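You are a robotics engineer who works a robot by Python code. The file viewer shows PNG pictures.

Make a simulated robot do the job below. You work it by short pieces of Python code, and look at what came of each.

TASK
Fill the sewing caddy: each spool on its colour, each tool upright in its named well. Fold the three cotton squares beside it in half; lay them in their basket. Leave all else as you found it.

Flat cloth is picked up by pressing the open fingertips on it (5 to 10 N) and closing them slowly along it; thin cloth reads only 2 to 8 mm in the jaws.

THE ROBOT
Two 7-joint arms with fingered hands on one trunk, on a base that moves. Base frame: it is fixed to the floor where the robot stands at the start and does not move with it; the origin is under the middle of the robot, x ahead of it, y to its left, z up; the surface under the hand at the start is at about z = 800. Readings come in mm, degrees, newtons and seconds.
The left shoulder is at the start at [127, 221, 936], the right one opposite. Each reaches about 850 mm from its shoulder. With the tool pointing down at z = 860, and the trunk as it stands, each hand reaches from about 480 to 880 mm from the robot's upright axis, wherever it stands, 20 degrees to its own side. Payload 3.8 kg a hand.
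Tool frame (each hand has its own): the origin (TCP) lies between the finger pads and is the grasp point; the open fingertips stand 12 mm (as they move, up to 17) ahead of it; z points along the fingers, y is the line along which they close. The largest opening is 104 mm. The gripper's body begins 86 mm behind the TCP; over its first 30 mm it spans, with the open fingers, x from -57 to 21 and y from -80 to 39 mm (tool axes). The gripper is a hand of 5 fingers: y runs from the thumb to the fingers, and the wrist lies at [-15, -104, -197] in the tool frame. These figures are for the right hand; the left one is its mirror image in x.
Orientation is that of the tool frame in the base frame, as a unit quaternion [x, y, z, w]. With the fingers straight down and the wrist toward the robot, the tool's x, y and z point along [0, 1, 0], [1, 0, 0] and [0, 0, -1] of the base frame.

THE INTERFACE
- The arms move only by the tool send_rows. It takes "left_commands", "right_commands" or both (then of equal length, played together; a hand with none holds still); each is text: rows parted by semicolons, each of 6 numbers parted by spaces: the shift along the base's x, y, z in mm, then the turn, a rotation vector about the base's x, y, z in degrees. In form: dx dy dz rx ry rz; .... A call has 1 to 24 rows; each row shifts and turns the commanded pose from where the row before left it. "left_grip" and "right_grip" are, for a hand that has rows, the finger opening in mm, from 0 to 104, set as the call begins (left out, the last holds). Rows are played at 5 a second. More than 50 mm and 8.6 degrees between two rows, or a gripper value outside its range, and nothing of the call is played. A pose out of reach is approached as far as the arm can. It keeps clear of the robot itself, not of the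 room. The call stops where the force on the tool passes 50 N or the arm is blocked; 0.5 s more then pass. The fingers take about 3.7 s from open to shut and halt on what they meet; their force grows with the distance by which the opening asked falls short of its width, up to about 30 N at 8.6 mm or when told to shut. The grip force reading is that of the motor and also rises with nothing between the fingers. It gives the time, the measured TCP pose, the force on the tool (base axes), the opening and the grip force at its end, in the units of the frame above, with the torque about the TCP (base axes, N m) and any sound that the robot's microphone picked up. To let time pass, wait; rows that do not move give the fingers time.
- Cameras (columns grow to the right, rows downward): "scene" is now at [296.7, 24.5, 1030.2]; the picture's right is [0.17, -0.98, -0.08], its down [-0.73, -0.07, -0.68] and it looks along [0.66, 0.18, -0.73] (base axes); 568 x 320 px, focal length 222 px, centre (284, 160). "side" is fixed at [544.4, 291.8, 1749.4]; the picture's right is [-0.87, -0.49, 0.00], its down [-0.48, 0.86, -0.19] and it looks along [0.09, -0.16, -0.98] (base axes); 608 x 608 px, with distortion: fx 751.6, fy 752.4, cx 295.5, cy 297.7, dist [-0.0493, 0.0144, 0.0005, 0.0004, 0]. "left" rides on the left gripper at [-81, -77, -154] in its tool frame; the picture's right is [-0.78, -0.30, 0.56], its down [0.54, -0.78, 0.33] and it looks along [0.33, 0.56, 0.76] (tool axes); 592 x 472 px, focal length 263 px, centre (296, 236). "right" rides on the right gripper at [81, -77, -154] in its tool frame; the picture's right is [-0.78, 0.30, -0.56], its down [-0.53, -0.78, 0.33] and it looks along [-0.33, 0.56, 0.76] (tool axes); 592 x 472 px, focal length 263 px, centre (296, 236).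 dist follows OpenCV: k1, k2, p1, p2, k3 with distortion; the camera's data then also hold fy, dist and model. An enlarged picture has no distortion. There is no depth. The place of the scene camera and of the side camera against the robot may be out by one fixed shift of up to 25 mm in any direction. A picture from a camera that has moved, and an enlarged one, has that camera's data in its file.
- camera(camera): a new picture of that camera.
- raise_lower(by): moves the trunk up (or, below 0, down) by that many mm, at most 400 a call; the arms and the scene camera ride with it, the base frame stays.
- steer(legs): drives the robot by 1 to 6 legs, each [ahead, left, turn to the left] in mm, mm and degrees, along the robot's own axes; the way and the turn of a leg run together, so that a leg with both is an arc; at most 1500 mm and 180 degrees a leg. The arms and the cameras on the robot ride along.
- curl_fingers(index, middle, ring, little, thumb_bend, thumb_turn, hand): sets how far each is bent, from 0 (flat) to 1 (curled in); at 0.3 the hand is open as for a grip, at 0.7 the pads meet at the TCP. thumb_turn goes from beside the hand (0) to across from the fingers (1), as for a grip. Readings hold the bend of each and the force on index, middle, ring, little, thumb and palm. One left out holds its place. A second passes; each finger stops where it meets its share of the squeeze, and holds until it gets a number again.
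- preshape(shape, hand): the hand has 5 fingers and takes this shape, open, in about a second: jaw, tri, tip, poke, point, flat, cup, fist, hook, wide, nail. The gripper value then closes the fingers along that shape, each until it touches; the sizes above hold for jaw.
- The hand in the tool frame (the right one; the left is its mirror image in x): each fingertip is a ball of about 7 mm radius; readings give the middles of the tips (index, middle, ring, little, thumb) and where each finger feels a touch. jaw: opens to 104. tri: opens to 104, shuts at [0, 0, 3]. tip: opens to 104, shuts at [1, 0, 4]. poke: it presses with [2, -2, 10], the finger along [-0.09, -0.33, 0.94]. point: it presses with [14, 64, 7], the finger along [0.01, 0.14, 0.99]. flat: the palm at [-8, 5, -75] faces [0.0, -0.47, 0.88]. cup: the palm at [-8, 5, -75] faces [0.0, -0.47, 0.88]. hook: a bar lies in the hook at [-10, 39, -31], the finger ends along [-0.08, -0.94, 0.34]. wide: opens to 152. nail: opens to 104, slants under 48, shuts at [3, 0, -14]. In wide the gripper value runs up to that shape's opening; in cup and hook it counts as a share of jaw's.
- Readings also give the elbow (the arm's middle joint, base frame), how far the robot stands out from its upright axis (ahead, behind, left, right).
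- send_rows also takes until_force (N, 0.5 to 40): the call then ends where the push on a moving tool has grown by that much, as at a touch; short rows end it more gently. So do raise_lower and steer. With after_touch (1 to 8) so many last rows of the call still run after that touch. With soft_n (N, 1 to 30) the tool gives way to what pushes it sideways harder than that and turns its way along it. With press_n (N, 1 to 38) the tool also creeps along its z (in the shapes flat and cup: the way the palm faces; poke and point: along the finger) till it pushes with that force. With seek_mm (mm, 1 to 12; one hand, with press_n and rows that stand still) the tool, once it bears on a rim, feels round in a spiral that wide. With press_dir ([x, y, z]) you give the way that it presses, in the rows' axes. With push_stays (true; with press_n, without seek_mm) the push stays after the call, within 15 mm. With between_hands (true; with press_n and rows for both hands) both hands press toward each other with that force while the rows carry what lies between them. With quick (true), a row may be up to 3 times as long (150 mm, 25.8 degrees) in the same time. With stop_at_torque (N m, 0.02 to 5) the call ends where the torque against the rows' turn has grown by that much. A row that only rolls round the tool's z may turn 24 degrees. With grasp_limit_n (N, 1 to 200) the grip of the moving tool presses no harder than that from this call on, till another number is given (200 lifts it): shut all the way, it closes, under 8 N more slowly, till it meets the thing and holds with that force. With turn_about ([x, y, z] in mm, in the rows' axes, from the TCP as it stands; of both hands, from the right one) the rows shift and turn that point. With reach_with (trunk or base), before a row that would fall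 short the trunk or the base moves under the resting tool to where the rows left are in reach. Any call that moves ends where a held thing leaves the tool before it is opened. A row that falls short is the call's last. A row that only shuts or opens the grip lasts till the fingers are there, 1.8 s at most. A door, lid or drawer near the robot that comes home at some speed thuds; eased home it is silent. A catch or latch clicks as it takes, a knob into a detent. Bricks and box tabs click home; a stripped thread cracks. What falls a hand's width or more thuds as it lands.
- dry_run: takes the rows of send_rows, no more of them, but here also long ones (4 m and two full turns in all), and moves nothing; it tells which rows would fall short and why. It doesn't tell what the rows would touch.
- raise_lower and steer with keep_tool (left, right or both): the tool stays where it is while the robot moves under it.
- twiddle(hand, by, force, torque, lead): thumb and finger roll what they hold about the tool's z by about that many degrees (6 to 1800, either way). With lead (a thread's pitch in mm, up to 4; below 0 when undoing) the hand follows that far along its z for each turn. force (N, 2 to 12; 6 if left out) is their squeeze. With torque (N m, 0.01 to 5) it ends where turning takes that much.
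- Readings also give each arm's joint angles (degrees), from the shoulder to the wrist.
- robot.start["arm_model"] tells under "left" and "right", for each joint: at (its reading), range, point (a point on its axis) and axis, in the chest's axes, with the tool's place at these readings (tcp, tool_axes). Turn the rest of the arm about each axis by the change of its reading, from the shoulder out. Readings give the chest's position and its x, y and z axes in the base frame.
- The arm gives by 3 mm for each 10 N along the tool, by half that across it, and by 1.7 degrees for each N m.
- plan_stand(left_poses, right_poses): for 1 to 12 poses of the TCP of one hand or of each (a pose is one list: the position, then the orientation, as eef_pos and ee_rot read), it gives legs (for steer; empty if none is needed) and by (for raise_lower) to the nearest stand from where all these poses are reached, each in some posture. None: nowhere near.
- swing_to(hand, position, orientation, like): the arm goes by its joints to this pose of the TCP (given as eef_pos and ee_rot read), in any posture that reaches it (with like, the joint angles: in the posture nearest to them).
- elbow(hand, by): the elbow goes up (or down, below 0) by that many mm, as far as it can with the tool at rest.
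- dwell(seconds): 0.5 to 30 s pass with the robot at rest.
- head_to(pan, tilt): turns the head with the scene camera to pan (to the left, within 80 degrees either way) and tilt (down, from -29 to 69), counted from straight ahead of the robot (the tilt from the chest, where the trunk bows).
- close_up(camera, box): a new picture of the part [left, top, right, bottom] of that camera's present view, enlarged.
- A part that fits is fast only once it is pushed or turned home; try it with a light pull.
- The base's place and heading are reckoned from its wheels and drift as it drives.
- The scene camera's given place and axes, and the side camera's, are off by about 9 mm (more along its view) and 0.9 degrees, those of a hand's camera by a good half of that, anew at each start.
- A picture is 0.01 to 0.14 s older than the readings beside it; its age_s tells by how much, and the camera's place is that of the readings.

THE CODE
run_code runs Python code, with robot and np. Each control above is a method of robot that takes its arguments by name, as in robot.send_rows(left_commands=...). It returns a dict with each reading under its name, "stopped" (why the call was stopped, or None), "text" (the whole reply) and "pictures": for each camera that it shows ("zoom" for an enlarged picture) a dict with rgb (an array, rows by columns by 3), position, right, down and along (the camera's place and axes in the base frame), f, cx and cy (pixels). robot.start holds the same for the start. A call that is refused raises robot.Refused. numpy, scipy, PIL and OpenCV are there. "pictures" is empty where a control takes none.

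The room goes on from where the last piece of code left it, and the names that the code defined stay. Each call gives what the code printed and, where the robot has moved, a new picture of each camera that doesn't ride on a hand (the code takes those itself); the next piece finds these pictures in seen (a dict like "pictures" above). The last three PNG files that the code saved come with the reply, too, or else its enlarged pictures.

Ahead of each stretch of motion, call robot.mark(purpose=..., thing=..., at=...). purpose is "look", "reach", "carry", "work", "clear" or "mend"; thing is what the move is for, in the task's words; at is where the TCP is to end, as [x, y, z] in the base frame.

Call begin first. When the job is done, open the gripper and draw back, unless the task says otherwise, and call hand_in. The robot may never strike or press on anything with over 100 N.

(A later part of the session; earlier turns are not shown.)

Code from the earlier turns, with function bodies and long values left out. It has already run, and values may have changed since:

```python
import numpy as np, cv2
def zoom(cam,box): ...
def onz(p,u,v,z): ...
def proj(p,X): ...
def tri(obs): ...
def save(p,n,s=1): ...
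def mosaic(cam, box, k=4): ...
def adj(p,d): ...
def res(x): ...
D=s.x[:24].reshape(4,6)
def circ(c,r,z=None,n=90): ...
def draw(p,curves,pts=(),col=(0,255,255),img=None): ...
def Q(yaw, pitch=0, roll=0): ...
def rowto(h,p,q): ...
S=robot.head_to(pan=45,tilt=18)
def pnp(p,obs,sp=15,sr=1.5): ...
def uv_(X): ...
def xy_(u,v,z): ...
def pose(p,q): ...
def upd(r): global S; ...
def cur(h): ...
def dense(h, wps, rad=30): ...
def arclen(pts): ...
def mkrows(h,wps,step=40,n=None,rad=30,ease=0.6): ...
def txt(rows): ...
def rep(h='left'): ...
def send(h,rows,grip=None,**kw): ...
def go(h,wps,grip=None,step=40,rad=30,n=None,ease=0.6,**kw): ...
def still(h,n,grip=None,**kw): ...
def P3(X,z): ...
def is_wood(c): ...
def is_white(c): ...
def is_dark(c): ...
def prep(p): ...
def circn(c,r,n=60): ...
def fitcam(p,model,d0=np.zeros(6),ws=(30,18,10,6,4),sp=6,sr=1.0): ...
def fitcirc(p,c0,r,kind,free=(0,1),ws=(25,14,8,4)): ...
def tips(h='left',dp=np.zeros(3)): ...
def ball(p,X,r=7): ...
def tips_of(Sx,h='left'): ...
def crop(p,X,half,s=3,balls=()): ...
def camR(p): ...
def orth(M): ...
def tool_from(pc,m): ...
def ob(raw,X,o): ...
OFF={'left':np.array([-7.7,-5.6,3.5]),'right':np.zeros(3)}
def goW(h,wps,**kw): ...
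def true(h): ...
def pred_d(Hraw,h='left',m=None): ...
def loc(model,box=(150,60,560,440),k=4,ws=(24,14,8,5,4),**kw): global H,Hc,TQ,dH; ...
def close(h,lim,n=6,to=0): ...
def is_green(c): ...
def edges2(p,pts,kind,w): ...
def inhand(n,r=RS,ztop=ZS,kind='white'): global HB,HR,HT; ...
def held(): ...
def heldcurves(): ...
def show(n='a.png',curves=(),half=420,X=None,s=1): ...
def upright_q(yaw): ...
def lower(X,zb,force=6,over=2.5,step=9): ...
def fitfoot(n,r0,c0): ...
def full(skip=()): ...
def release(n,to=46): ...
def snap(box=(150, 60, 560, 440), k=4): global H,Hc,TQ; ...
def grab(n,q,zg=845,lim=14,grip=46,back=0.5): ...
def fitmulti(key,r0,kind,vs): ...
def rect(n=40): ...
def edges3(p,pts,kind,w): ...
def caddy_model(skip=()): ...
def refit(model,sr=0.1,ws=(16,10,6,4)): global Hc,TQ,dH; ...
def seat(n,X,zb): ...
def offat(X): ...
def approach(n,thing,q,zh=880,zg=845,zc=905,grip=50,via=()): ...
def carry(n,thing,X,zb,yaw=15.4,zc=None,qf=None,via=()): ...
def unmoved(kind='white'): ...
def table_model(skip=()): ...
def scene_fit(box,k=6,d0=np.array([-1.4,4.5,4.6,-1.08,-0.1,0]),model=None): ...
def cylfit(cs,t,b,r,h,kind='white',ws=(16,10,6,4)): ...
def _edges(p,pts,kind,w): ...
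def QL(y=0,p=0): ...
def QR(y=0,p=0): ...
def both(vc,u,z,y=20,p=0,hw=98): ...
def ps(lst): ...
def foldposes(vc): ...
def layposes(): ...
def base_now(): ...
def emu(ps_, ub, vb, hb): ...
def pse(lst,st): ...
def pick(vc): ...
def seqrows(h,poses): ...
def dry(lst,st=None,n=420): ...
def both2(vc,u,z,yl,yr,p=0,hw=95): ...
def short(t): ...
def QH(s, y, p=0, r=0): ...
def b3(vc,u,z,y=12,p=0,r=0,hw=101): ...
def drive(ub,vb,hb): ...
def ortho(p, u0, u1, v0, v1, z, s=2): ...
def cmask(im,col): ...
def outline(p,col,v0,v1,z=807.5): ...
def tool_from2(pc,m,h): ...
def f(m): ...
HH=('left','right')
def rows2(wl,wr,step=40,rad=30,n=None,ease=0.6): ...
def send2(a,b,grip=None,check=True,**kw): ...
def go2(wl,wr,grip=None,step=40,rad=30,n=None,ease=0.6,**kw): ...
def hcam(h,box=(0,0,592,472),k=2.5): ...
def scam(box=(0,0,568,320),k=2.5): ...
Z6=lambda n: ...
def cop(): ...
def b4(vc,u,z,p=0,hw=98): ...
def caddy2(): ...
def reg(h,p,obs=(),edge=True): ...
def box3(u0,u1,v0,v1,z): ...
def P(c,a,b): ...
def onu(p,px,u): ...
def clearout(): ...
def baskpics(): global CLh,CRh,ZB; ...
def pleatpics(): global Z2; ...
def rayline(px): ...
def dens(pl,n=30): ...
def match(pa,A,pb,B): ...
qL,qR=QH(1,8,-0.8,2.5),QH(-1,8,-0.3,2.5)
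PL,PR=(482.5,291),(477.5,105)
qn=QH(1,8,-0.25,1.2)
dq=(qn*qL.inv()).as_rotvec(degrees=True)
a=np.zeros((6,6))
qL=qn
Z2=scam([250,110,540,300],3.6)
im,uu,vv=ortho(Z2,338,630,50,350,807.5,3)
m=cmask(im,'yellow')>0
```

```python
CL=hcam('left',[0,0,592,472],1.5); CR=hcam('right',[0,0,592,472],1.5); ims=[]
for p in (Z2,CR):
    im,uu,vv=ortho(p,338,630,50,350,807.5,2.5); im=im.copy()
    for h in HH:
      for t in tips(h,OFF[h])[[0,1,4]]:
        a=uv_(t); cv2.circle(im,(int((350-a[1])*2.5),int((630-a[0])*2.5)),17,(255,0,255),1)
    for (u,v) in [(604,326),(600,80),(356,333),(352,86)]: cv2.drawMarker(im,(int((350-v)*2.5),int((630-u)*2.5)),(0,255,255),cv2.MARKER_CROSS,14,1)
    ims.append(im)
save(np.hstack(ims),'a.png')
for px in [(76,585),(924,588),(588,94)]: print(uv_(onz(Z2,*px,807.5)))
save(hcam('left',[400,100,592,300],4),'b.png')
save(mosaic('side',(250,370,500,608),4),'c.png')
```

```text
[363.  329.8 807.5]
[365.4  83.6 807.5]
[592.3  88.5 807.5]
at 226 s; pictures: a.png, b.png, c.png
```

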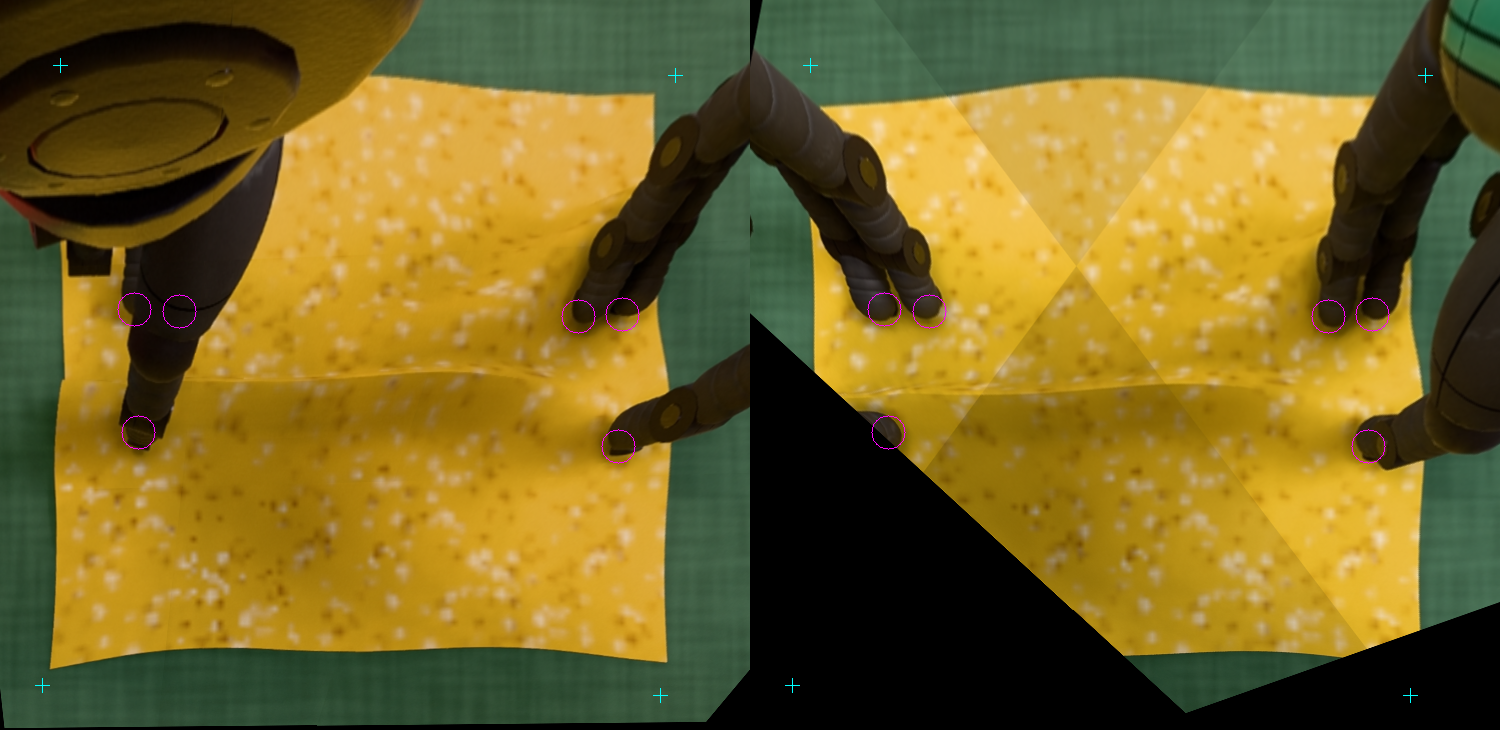

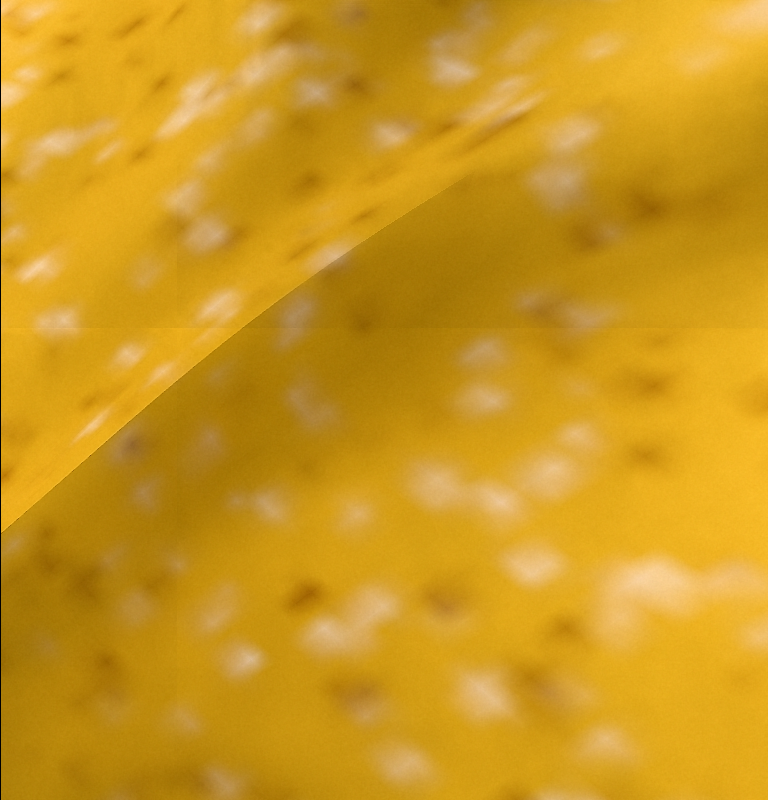

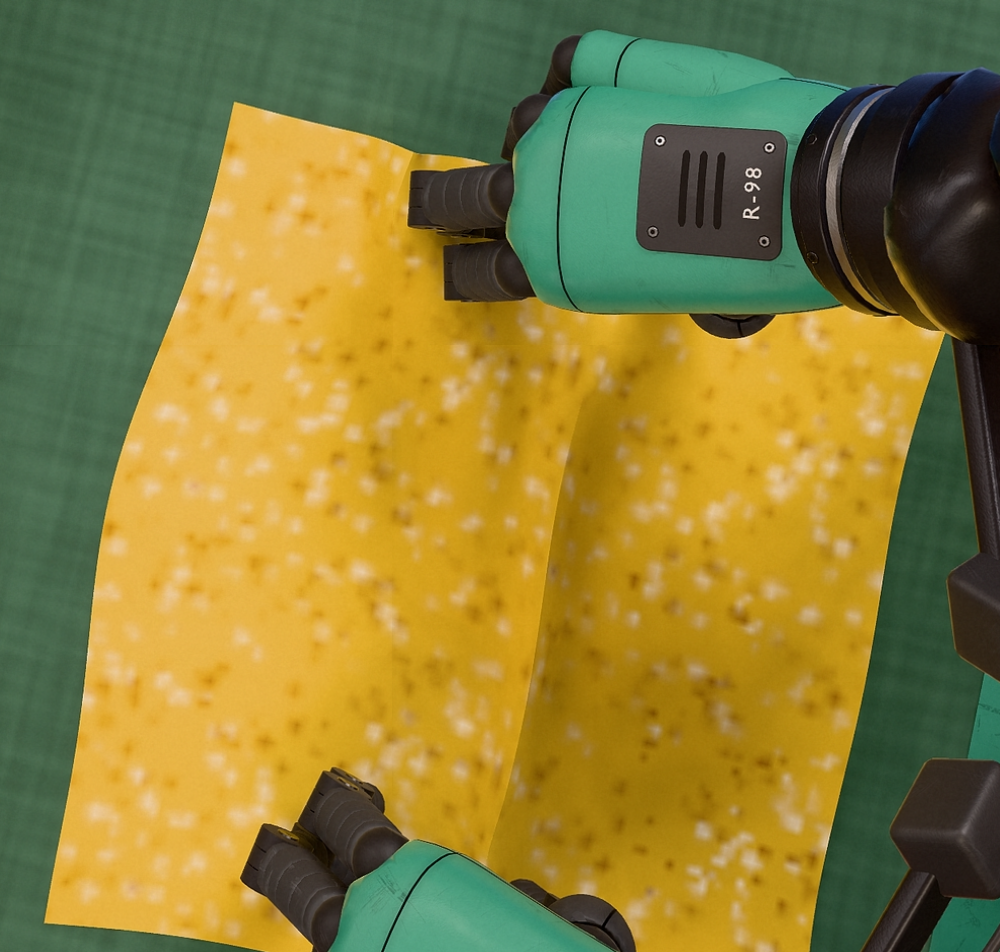

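```python
robot.mark(purpose='mend',thing='yellow cotton square',at=list(xy_(479,108,838)-OFF['right']))
qR=QH(-1,8,-0.55,2.0)
r=goW('right',[(xy_(477.5,106,830),None),(xy_(479,108,838),qR)],n=3)
r=still('right',2,52)
Z2=scam([250,110,540,300],3.6); CR=hcam('right',[0,0,592,472],1.5); ims=[]
for p in (Z2,CR):
    im,uu,vv=ortho(p,338,630,50,350,807.5,2.5); im=im.copy()
    for h in HH:
      for t in tips(h,OFF[h])[[0,1,4]]:
        a=uv_(t); cv2.circle(im,(int((350-a[1])*2.5),int((630-a[0])*2.5)),17,(255,0,255),1)
    for (u,v) in [(604,326),(600,80),(356,333),(352,86)]: cv2.drawMarker(im,(int((350-v)*2.5),int((630-u)*2.5)),(0,255,255),cv2.MARKER_CROSS,14,1)
    ims.append(im)
save(np.hstack(ims),'a.png'); save(Z2,'b.png')
ZS=adj(mosaic('side',(250,370,500,608),4),D[0]); save(ZS,'c.png'); cop()
```

```text
right t 227.5 pos [437.4, 242.3, 825.0] F [-0.2, 0.2, -0.1] w 35.6 ff [0.0, 0.0, 0.0, 0.0, 0.0, 0.0] stop None
right t 228.6 pos [437.3, 242.4, 825.1] F [0.0, 0.1, -0.2] w 49.9 ff [0.0, 0.0, 0.1, 0.0, 0.1, 0.1] stop None
left F [-1.9  0.   6.4] bears at [-21.1   5.8] [None, None, None, None, [-4.1, -27.2, 11.9]]
right F [ 0.   0.1 -0.2] bears at [-34.9  61.5]
at 229 s; pictures: scene, side, a.png, b.png, c.png
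```

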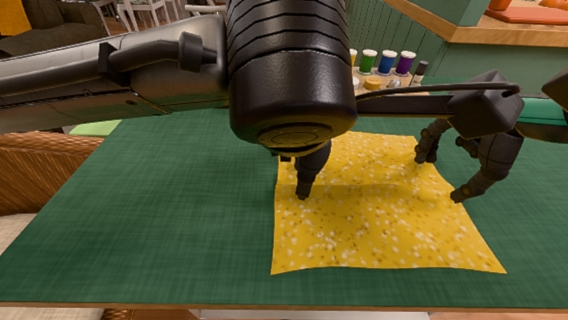

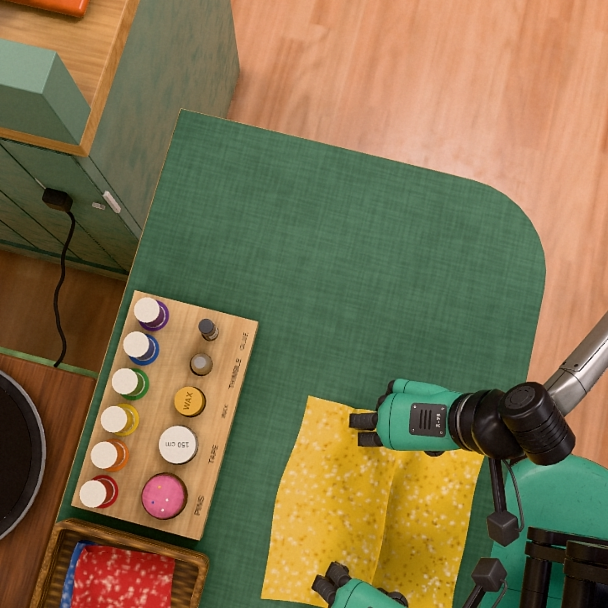

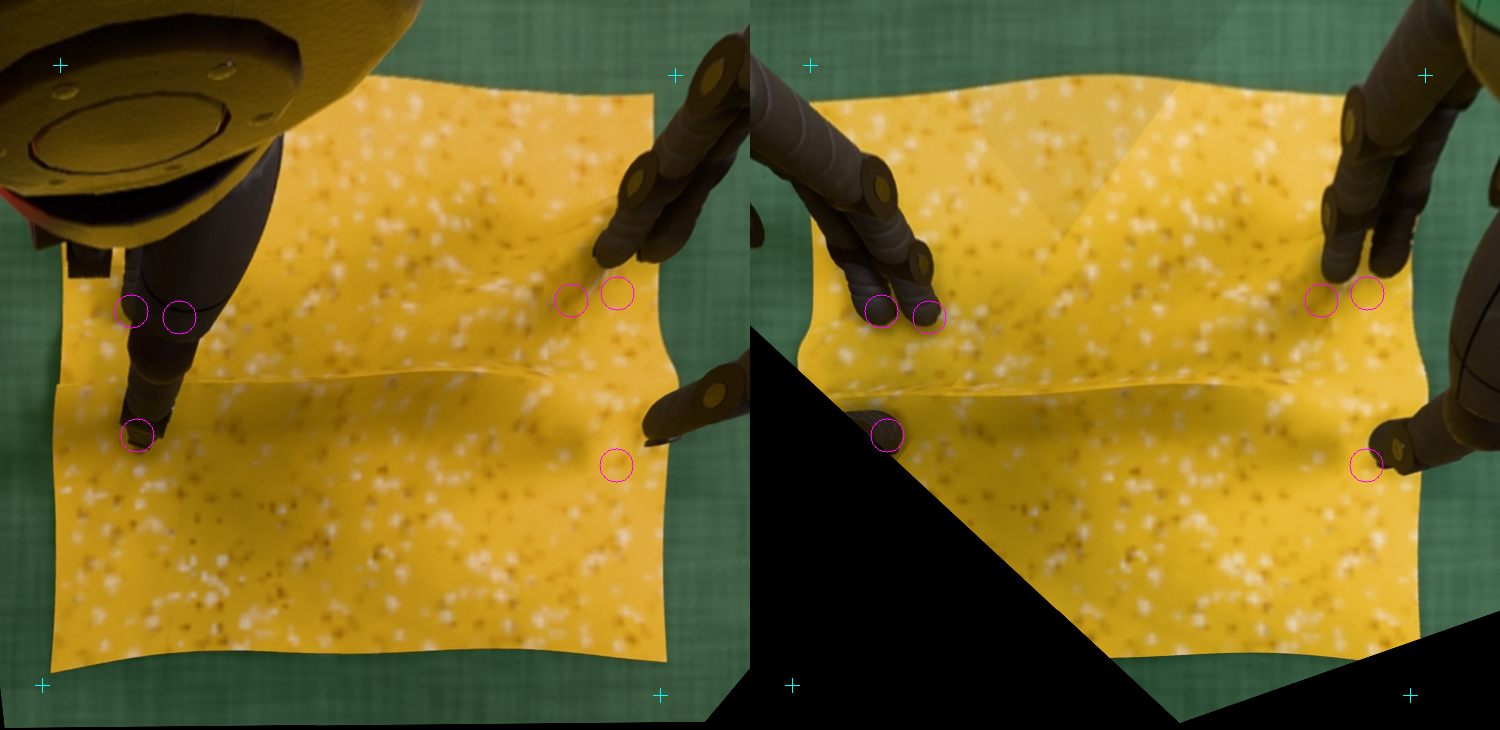

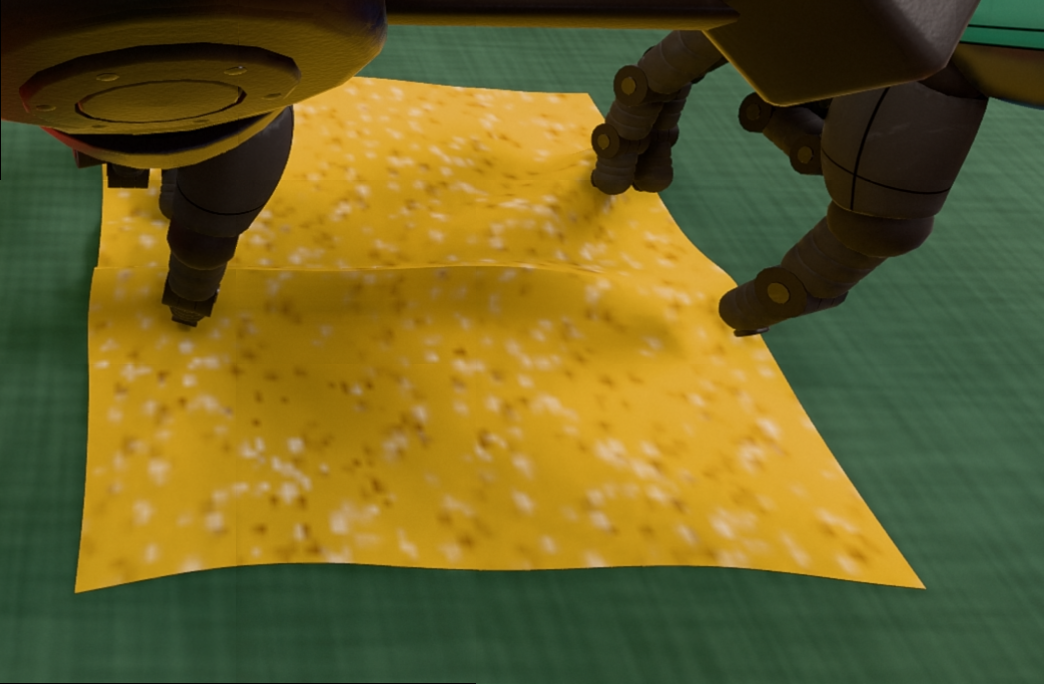

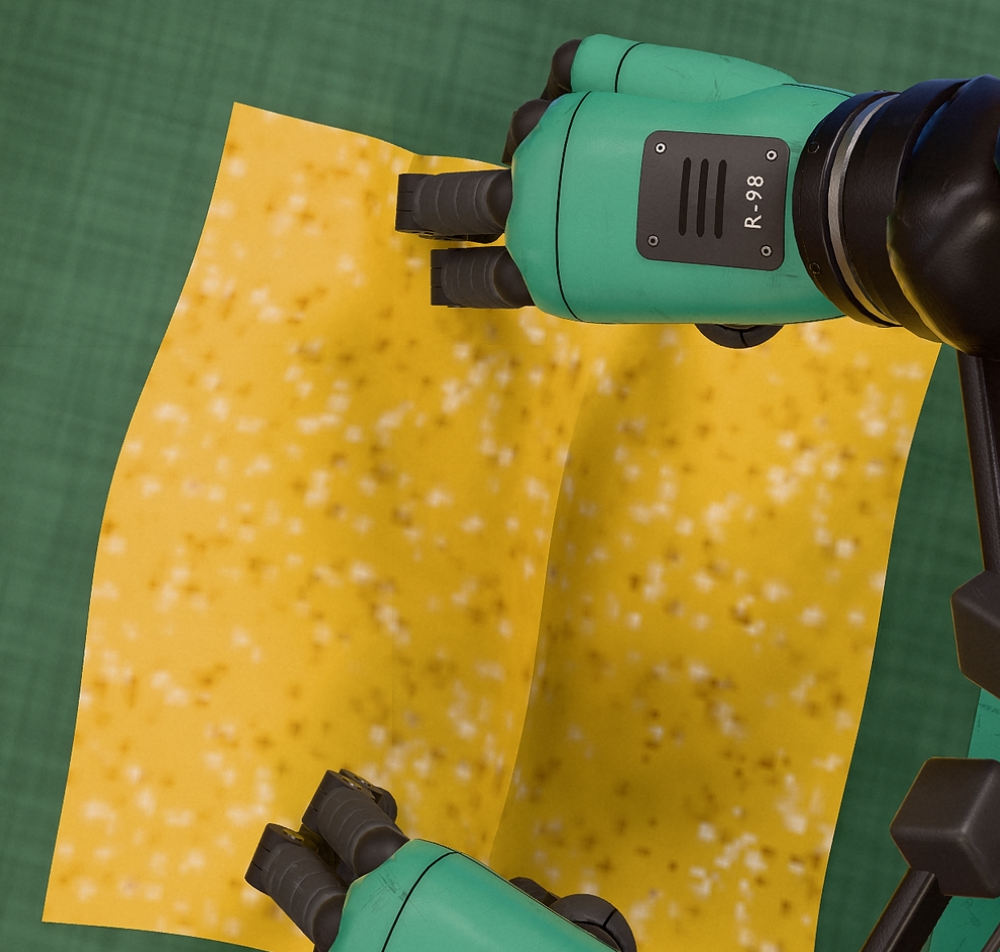

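```python
from scipy import ndimage as ndi
CL=hcam('left',[0,0,592,472],2); CR=hcam('right',[0,0,592,472],2)
def nrm(im,s=6):
    g=im[...,2].astype(np.float32)+0.5*im[...,1].astype(np.float32); g=np.log(g+20); g=ndi.gaussian_filter(g,0.8); g=g-ndi.gaussian_filter(g,s); return g
def sweep(pa,pb,zs,s=1,w=4):
    sc=[]
    for z in zs:
        a,uu,vv=ortho(pa,345,610,70,340,z,s); b,_,_=ortho(pb,345,610,70,340,z,s)
        ok=(a[...,0]>110)&(b[...,0]>110)
        a,b=nrm(a),nrm(b); G=lambda x:ndi.gaussian_filter(x,(w*0.7,w*2))
        c=G(a*b)/np.sqrt(G(a*a)*G(b*b)+1e-9); c[~ndi.binary_erosion(ok,iterations=5)]=-1; sc.append(c)
    return np.array(sc),uu,vv
zs=np.arange(802,838,1.0)
s1,uu,vv=sweep(ZS,Z2,zs); s2,_,_=sweep(ZS,CR,zs); s3,_,_=sweep(ZS,CL,zs); s4,_,_=sweep(CL,CR,zs)
out=[]
for s in (s1,s2,s3,s4):
    H=zs[s.argmax(0)]; c=cv2.applyColorMap(np.clip((H-802)*7,0,255).astype(np.uint8),cv2.COLORMAP_TURBO)[...,::-1].copy(); c[s.max(0)<0.5]=0; out.append(c)
save(np.vstack([np.hstack(out[:2]),np.hstack(out[2:])]),'a.png',2)
for v in (130,160,200,250):
    j=np.abs(vv[0]-v).argmin(); print(v,[(int(uu[i,j]),int(zs[s4[:,i,j].argmax()]) if s4[:,i,j].max()>.5 else 0) for i in range(60,180,6)])
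for px in [(45,921),(234,102),(490,865),(545,620),(583,395),(417,153)]: print(px,uv_(onz(ZS,*px,807.5)),uv_(onz(ZS,*px,825)))
```

```text
130 [(550, 802), (544, 806), (538, 0), (532, 0), (526, 0), (520, 816), (514, 819), (508, 809), (502, 810), (496, 809), (490, 806), (484, 805), (478, 805), (472, 807), (466, 809), (460, 0), (454, 0), (448, 0), (442, 0), (436, 0)]
160 [(550, 802), (544, 802), (538, 802), (532, 802), (526, 802), (520, 806), (514, 804), (508, 807), (502, 809), (496, 810), (490, 811), (484, 808), (478, 811), (472, 814), (466, 810), (460, 803), (454, 803), (448, 802), (442, 802), (436, 0)]
200 [(550, 804), (544, 802), (538, 802), (532, 803), (526, 804), (520, 804), (514, 803), (508, 804), (502, 805), (496, 807), (490, 805), (484, 807), (478, 810), (472, 811), (466, 811), (460, 806), (454, 804), (448, 805), (442, 803), (436, 803)]
250 [(550, 806), (544, 809), (538, 804), (532, 805), (526, 806), (520, 802), (514, 806), (508, 806), (502, 806), (496, 807), (490, 808), (484, 809), (478, 810), (472, 812), (466, 817), (460, 814), (454, 807), (448, 807), (442, 807), (436, 805)]
(45, 921) [589.2 331.9 807.5] [589.5 328.3 825. ]
(234, 102) [593.9  87.2 807.5] [594.1  88.2 825. ]
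(490, 865) [466.4 284.6 807.5] [469.  281.9 825. ]
(545, 620) [466.4 213.  807.5] [469.  211.7 825. ]
(583, 395) [470.1 146.3 807.5] [472.6 146.2 825. ]
(417, 153) [535.7  88.3 807.5] [537.   89.3 825. ]
at 229 s; pictures: a.png
```

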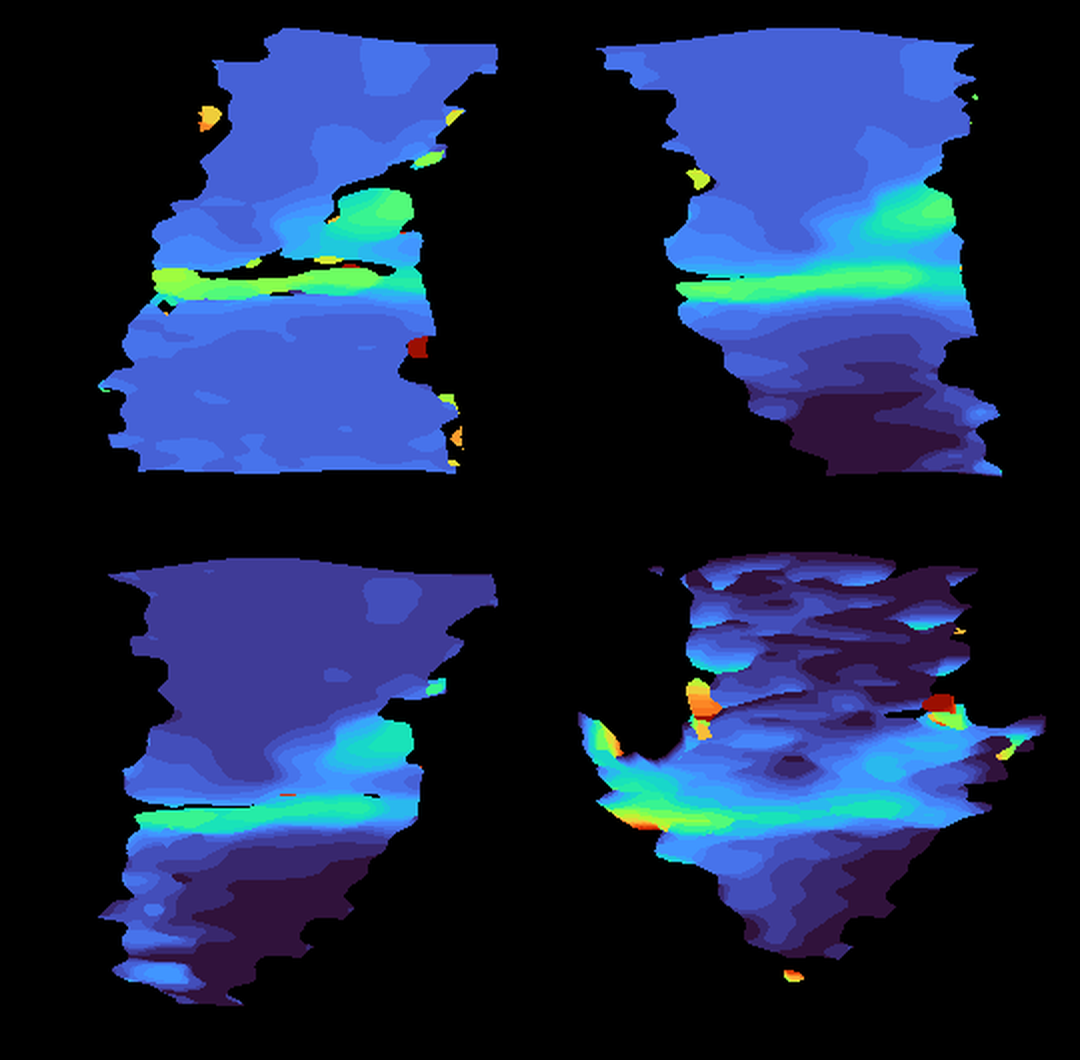

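```python
robot.mark(purpose='work',thing='yellow cotton square',at=list(xy_(487,109,818)-OFF['right']))
print(uv_(true('right')),uv_(true('left')))
r=goW('right',[(xy_(487,109,829),None),(xy_(487,109,819),None)],n=3)
dq=(QH(1,8,-0.2,1.2)*QH(1,8,0,1.2).inv()).as_rotvec(degrees=True); a=np.zeros((4,6)); a[0,3:]=dq
r=send2(a,Z6(4),check=False,press_n=7); cop()
def yview():
    global Z2,CR,CL,ZS
    Z2=scam([250,110,540,300],3.6); CR=hcam('right',[0,0,592,472],1.5); CL=hcam('left',[0,0,592,472],1.5); ZS=adj(mosaic('side',(250,370,500,608),4),D[0]); ims=[]
    for p in (Z2,ZS):
        im,uu,vv=ortho(p,338,630,50,350,807.5,2.5); im=im.copy()
        for h in HH:
          for t in tips(h,OFF[h])[[0,1,4]]:
            a=uv_(t); cv2.circle(im,(int((350-a[1])*2.5),int((630-a[0])*2.5)),17,(255,0,255),1)
        for (u,v) in [(604,326),(600,80),(356,333),(352,86)]: cv2.drawMarker(im,(int((350-v)*2.5),int((630-u)*2.5)),(0,255,255),cv2.MARKER_CROSS,14,1)
        ims.append(im)
    save(np.hstack(ims),'a.png'); save(np.hstack([zoom('left',[200,150,440,390])['rgb'],zoom('right',[160,150,400,390])['rgb']]),'b.png',1.3)
    for h in HH: print(h,np.round([uv_(t) for t in tips(h,OFF[h])[[0,1,4]]],1).tolist())
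yview()
```

```text
[478.1 107.6 834.2] [480.2 290.8 814.9]
right t 229.7 pos [445.2, 245.9, 810.6] F [-0.1, 0.3, 0.3] w 50.2 ff [0.1, 0.0, 0.1, 0.0, 0.0, 0.0] stop None
left t 231.0 pos [391.8, 415.7, 810.0] F [-1.0, -0.7, 6.7] w 37.4 ff [0.0, 0.0, 0.0, 0.0, 0.6, 0.0] stop None
right t 231.0 pos [445.8, 246.3, 809.9] F [0.1, -0.1, 6.4] w 51.5 ff [0.0, 0.1, 0.0, 0.0, 0.0, 0.0] stop None
uv [480.3 290.4 814.8] [487.3 109.1 819. ]
left F [-1.  -0.7  6.7] bears at [1.2 4.3] [None, None, None, None, [-4.6, -29.4, 12.2]]
right F [ 0.1 -0.1  6.4] bears at [ 8.2 -5.5] 
left [[503.2, 278.0, 811.3], [506.6, 295.7, 811.0], [455.7, 294.5, 811.9]]
right [[519.1, 123.0, 814.8], [519.9, 104.8, 813.8], [453.0, 104.7, 815.8]]
at 231 s; pictures: scene, side, a.png, b.png
```

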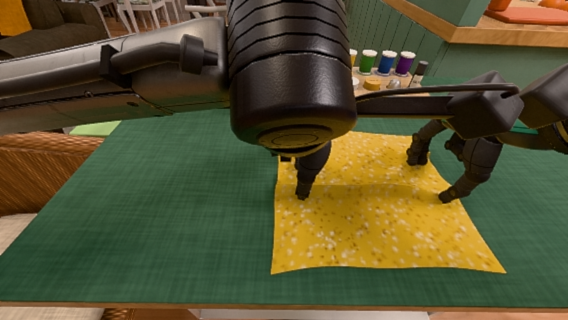

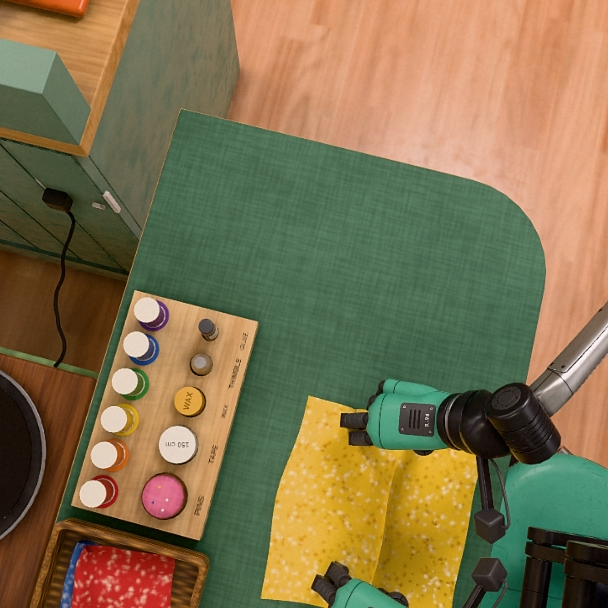

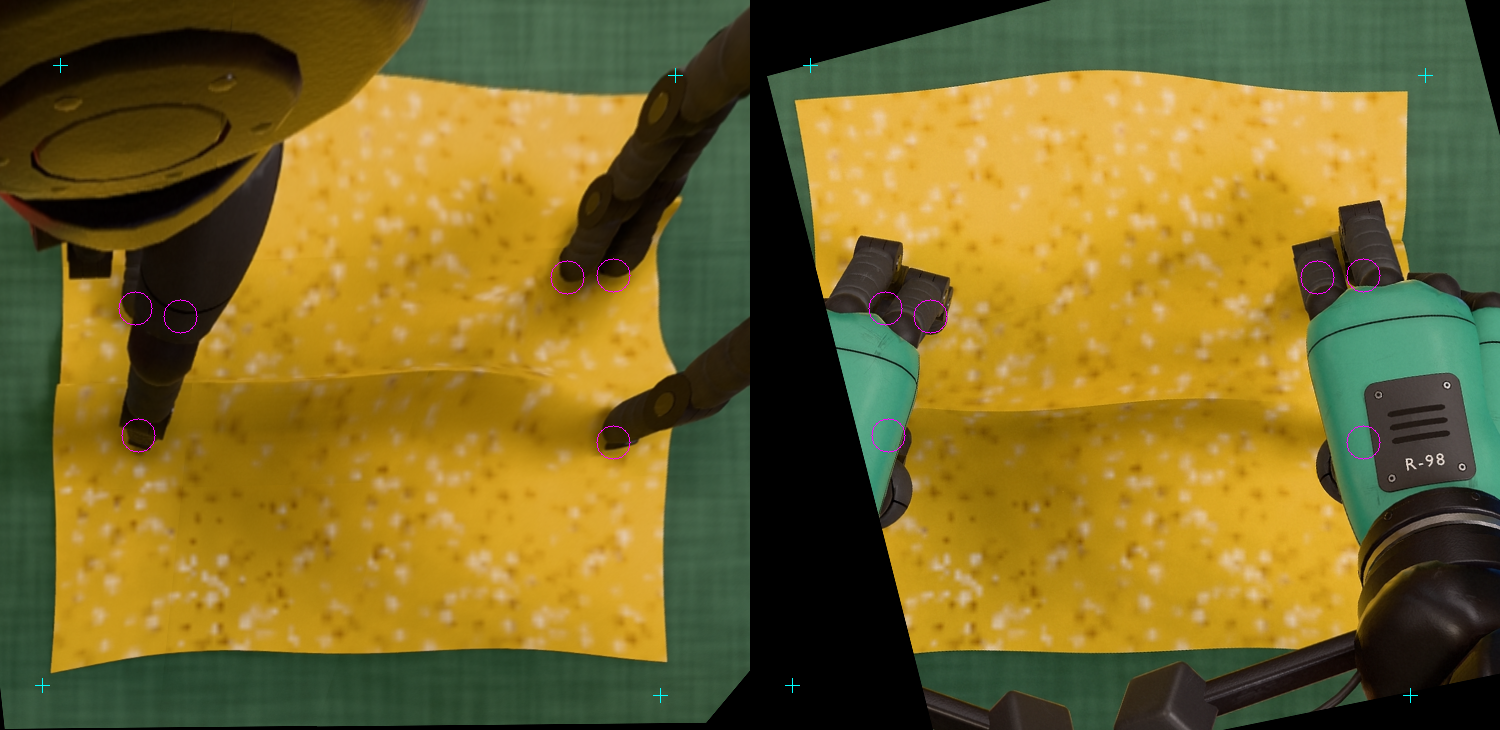

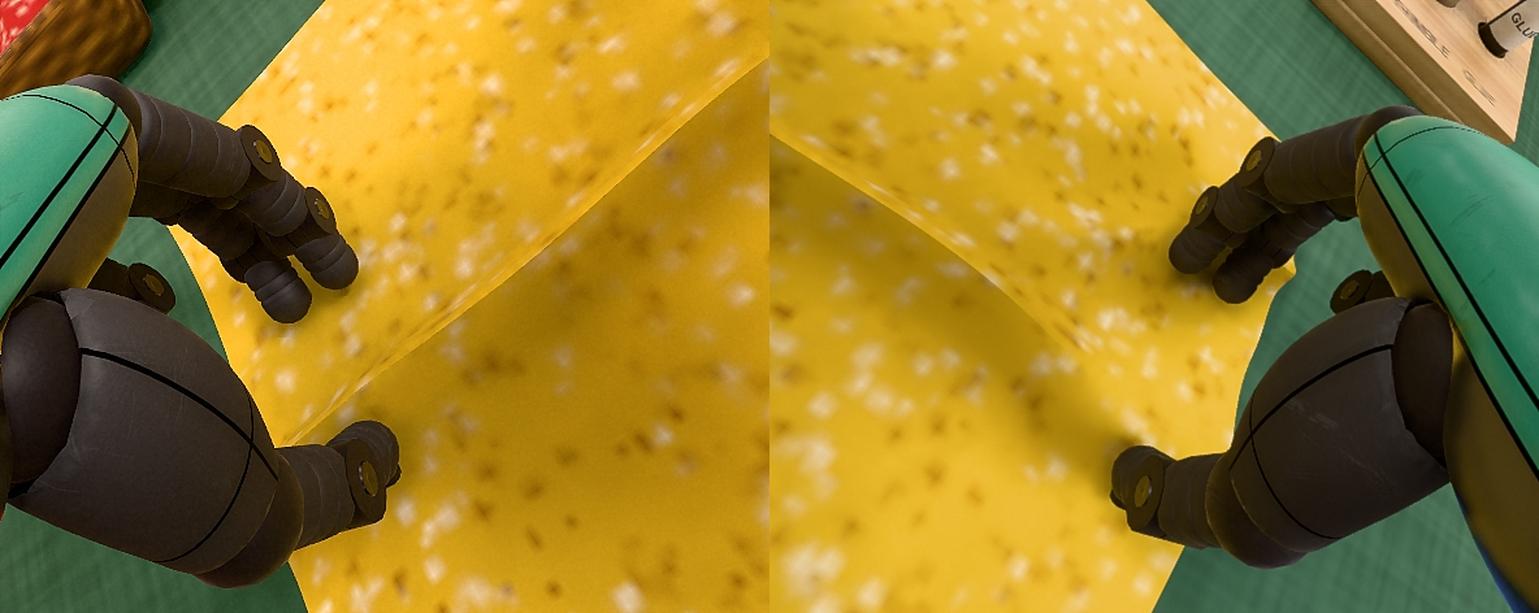

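```python
r=send2(Z6(7),Z6(7),grip=18,check=False,press_n=7,grasp_limit_n=25); cop(); yview()
```

```text
left t 234.0 pos [392.6, 416.9, 809.4] F [1.4, 1.1, 7.0] w 10.6 ff [0.0, 0.0, 0.1, 0.1, 1.4, 0.0] stop None
right t 234.0 pos [445.9, 246.8, 809.4] F [1.4, 1.9, 7.8] w 6.8 ff [0.1, 0.0, 0.0, 0.1, 0.0, 0.0] stop None
uv [481.4 291.4 814.2] [487.5 109.6 818.5]
left F [1.4 1.1 7. ] bears at [0.4 1.4] [None, None, None, None, [-4.9, -14.6, 11.2]]
right F [1.4 1.9 7.8] bears at [4.4 1.5] 
left [[489.2, 281.8, 811.3], [493.0, 297.2, 811.0], [470.6, 292.6, 811.9]]
right [[493.0, 119.0, 814.5], [502.1, 102.6, 815.2], [479.3, 108.1, 816.7]]
at 234 s; pictures: scene, side, a.png, b.png
```

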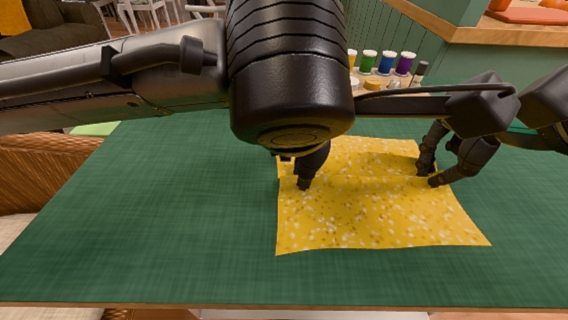

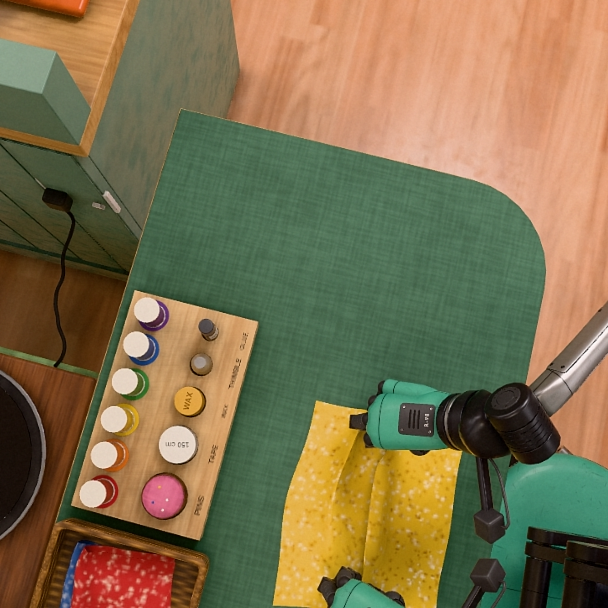

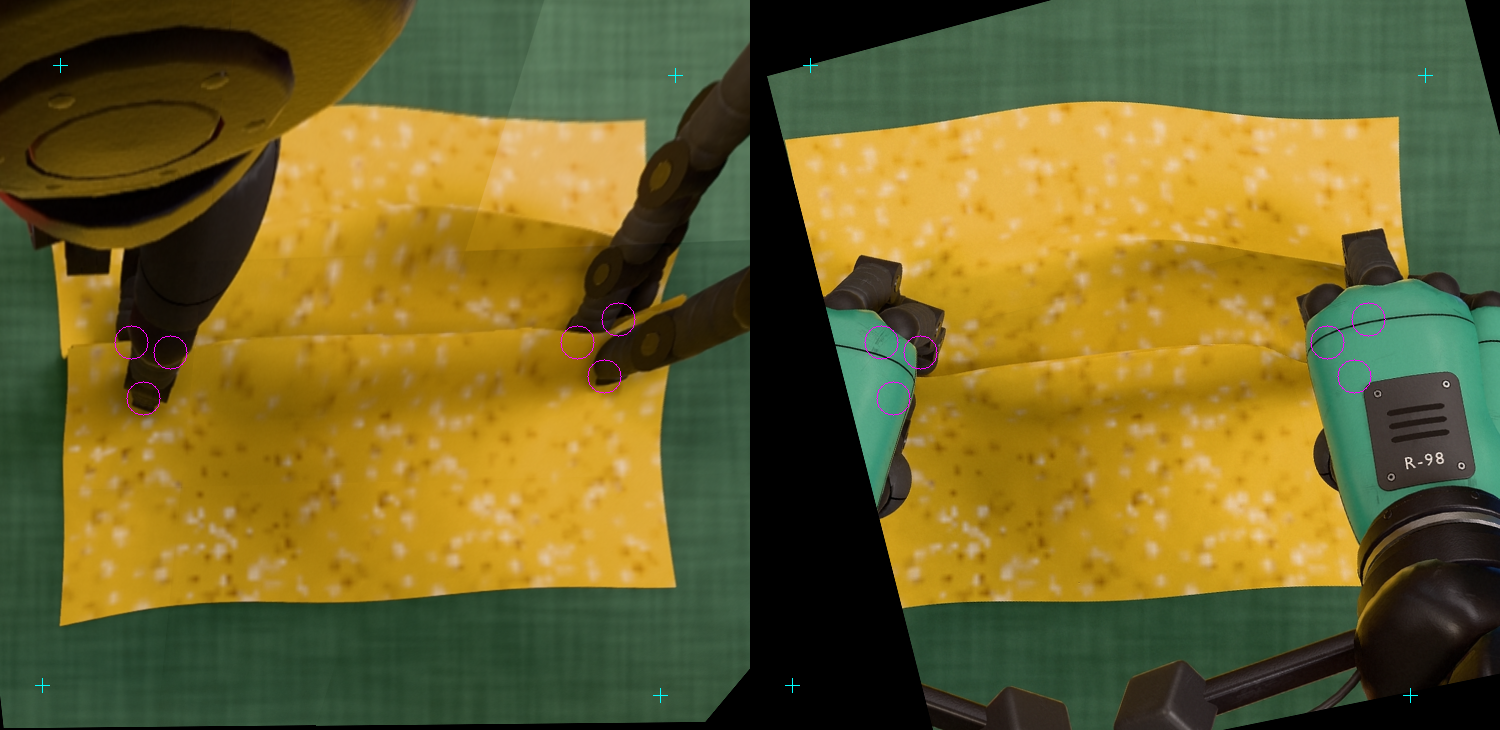

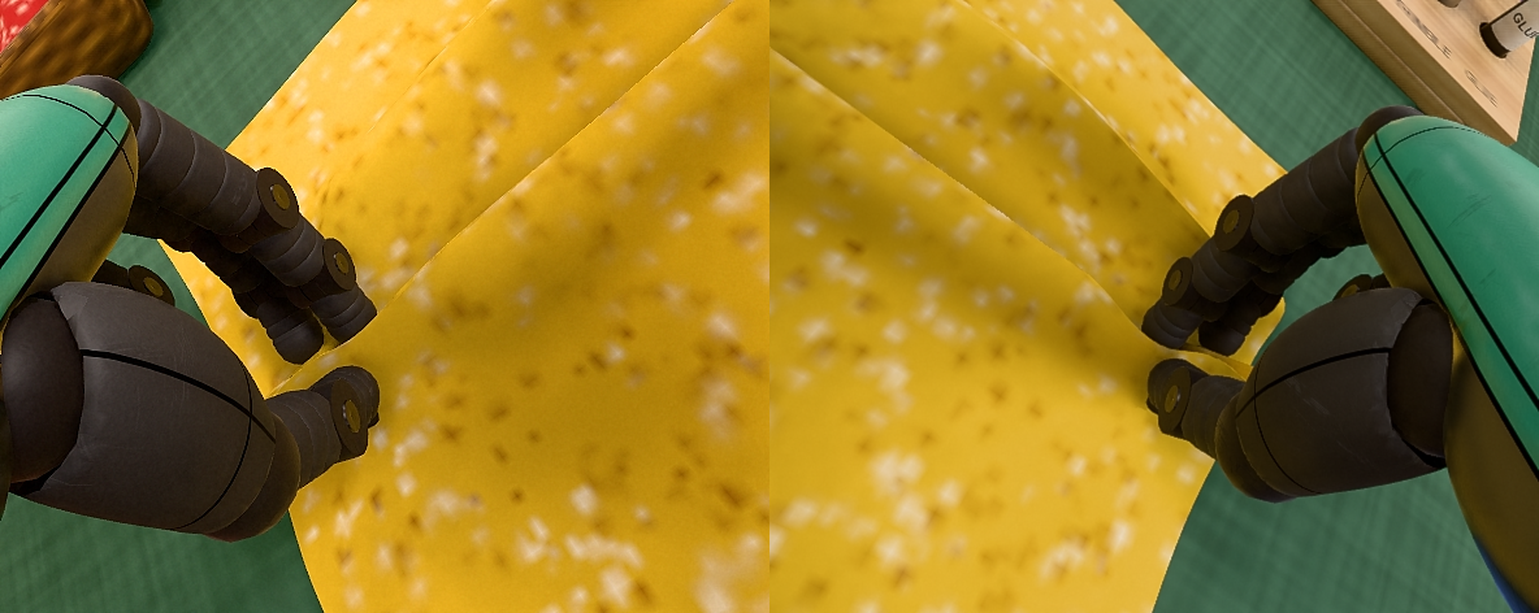

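```python
CL=hcam('left',[0,0,592,472],2); CR=hcam('right',[0,0,592,472],2)
zs=np.arange(802,842,1.0)
s1,uu,vv=sweep(ZS,Z2,zs,w=3); s2,_,_=sweep(ZS,CR,zs,w=3); s3,_,_=sweep(ZS,CL,zs,w=3)
out=[]
for s in (s1,s2,s3):
    H=zs[s.argmax(0)]; c=cv2.applyColorMap(np.clip((H-802)*7,0,255).astype(np.uint8),cv2.COLORMAP_TURBO)[...,::-1].copy(); c[s.max(0)<0.5]=0; out.append(c)
save(np.hstack(out),'a.png',2)
for v in (150,200,260):
    j=np.abs(vv[0]-v).argmin(); print(v,[(int(uu[i,j]),int(zs[s2[:,i,j].argmax()]) if s2[:,i,j].max()>.5 else 0) for i in range(55,160,5)])
save(np.hstack([zoom('left',[250,210,370,330])['rgb'],zoom('right',[230,210,350,330])['rgb']]),'b.png',1.2)
save(scam([262,140,462,210],6),'c.png')
```

```text
150 [(555, 806), (550, 806), (545, 807), (540, 0), (535, 0), (530, 818), (525, 818), (520, 808), (515, 806), (510, 806), (505, 806), (500, 806), (495, 0), (490, 815), (485, 812), (480, 811), (475, 810), (470, 807), (465, 806), (460, 805), (455, 805)]
200 [(555, 805), (550, 806), (545, 0), (540, 0), (535, 817), (530, 817), (525, 812), (520, 809), (515, 806), (510, 806), (505, 805), (500, 806), (495, 833), (490, 812), (485, 815), (480, 816), (475, 815), (470, 811), (465, 806), (460, 805), (455, 804)]
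260 [(555, 806), (550, 806), (545, 806), (540, 806), (535, 0), (530, 0), (525, 815), (520, 814), (515, 812), (510, 809), (505, 807), (500, 807), (495, 806), (490, 817), (485, 0), (480, 819), (475, 817), (470, 815), (465, 809), (460, 808), (455, 807)]
at 234 s; pictures: a.png, b.png, c.png
```

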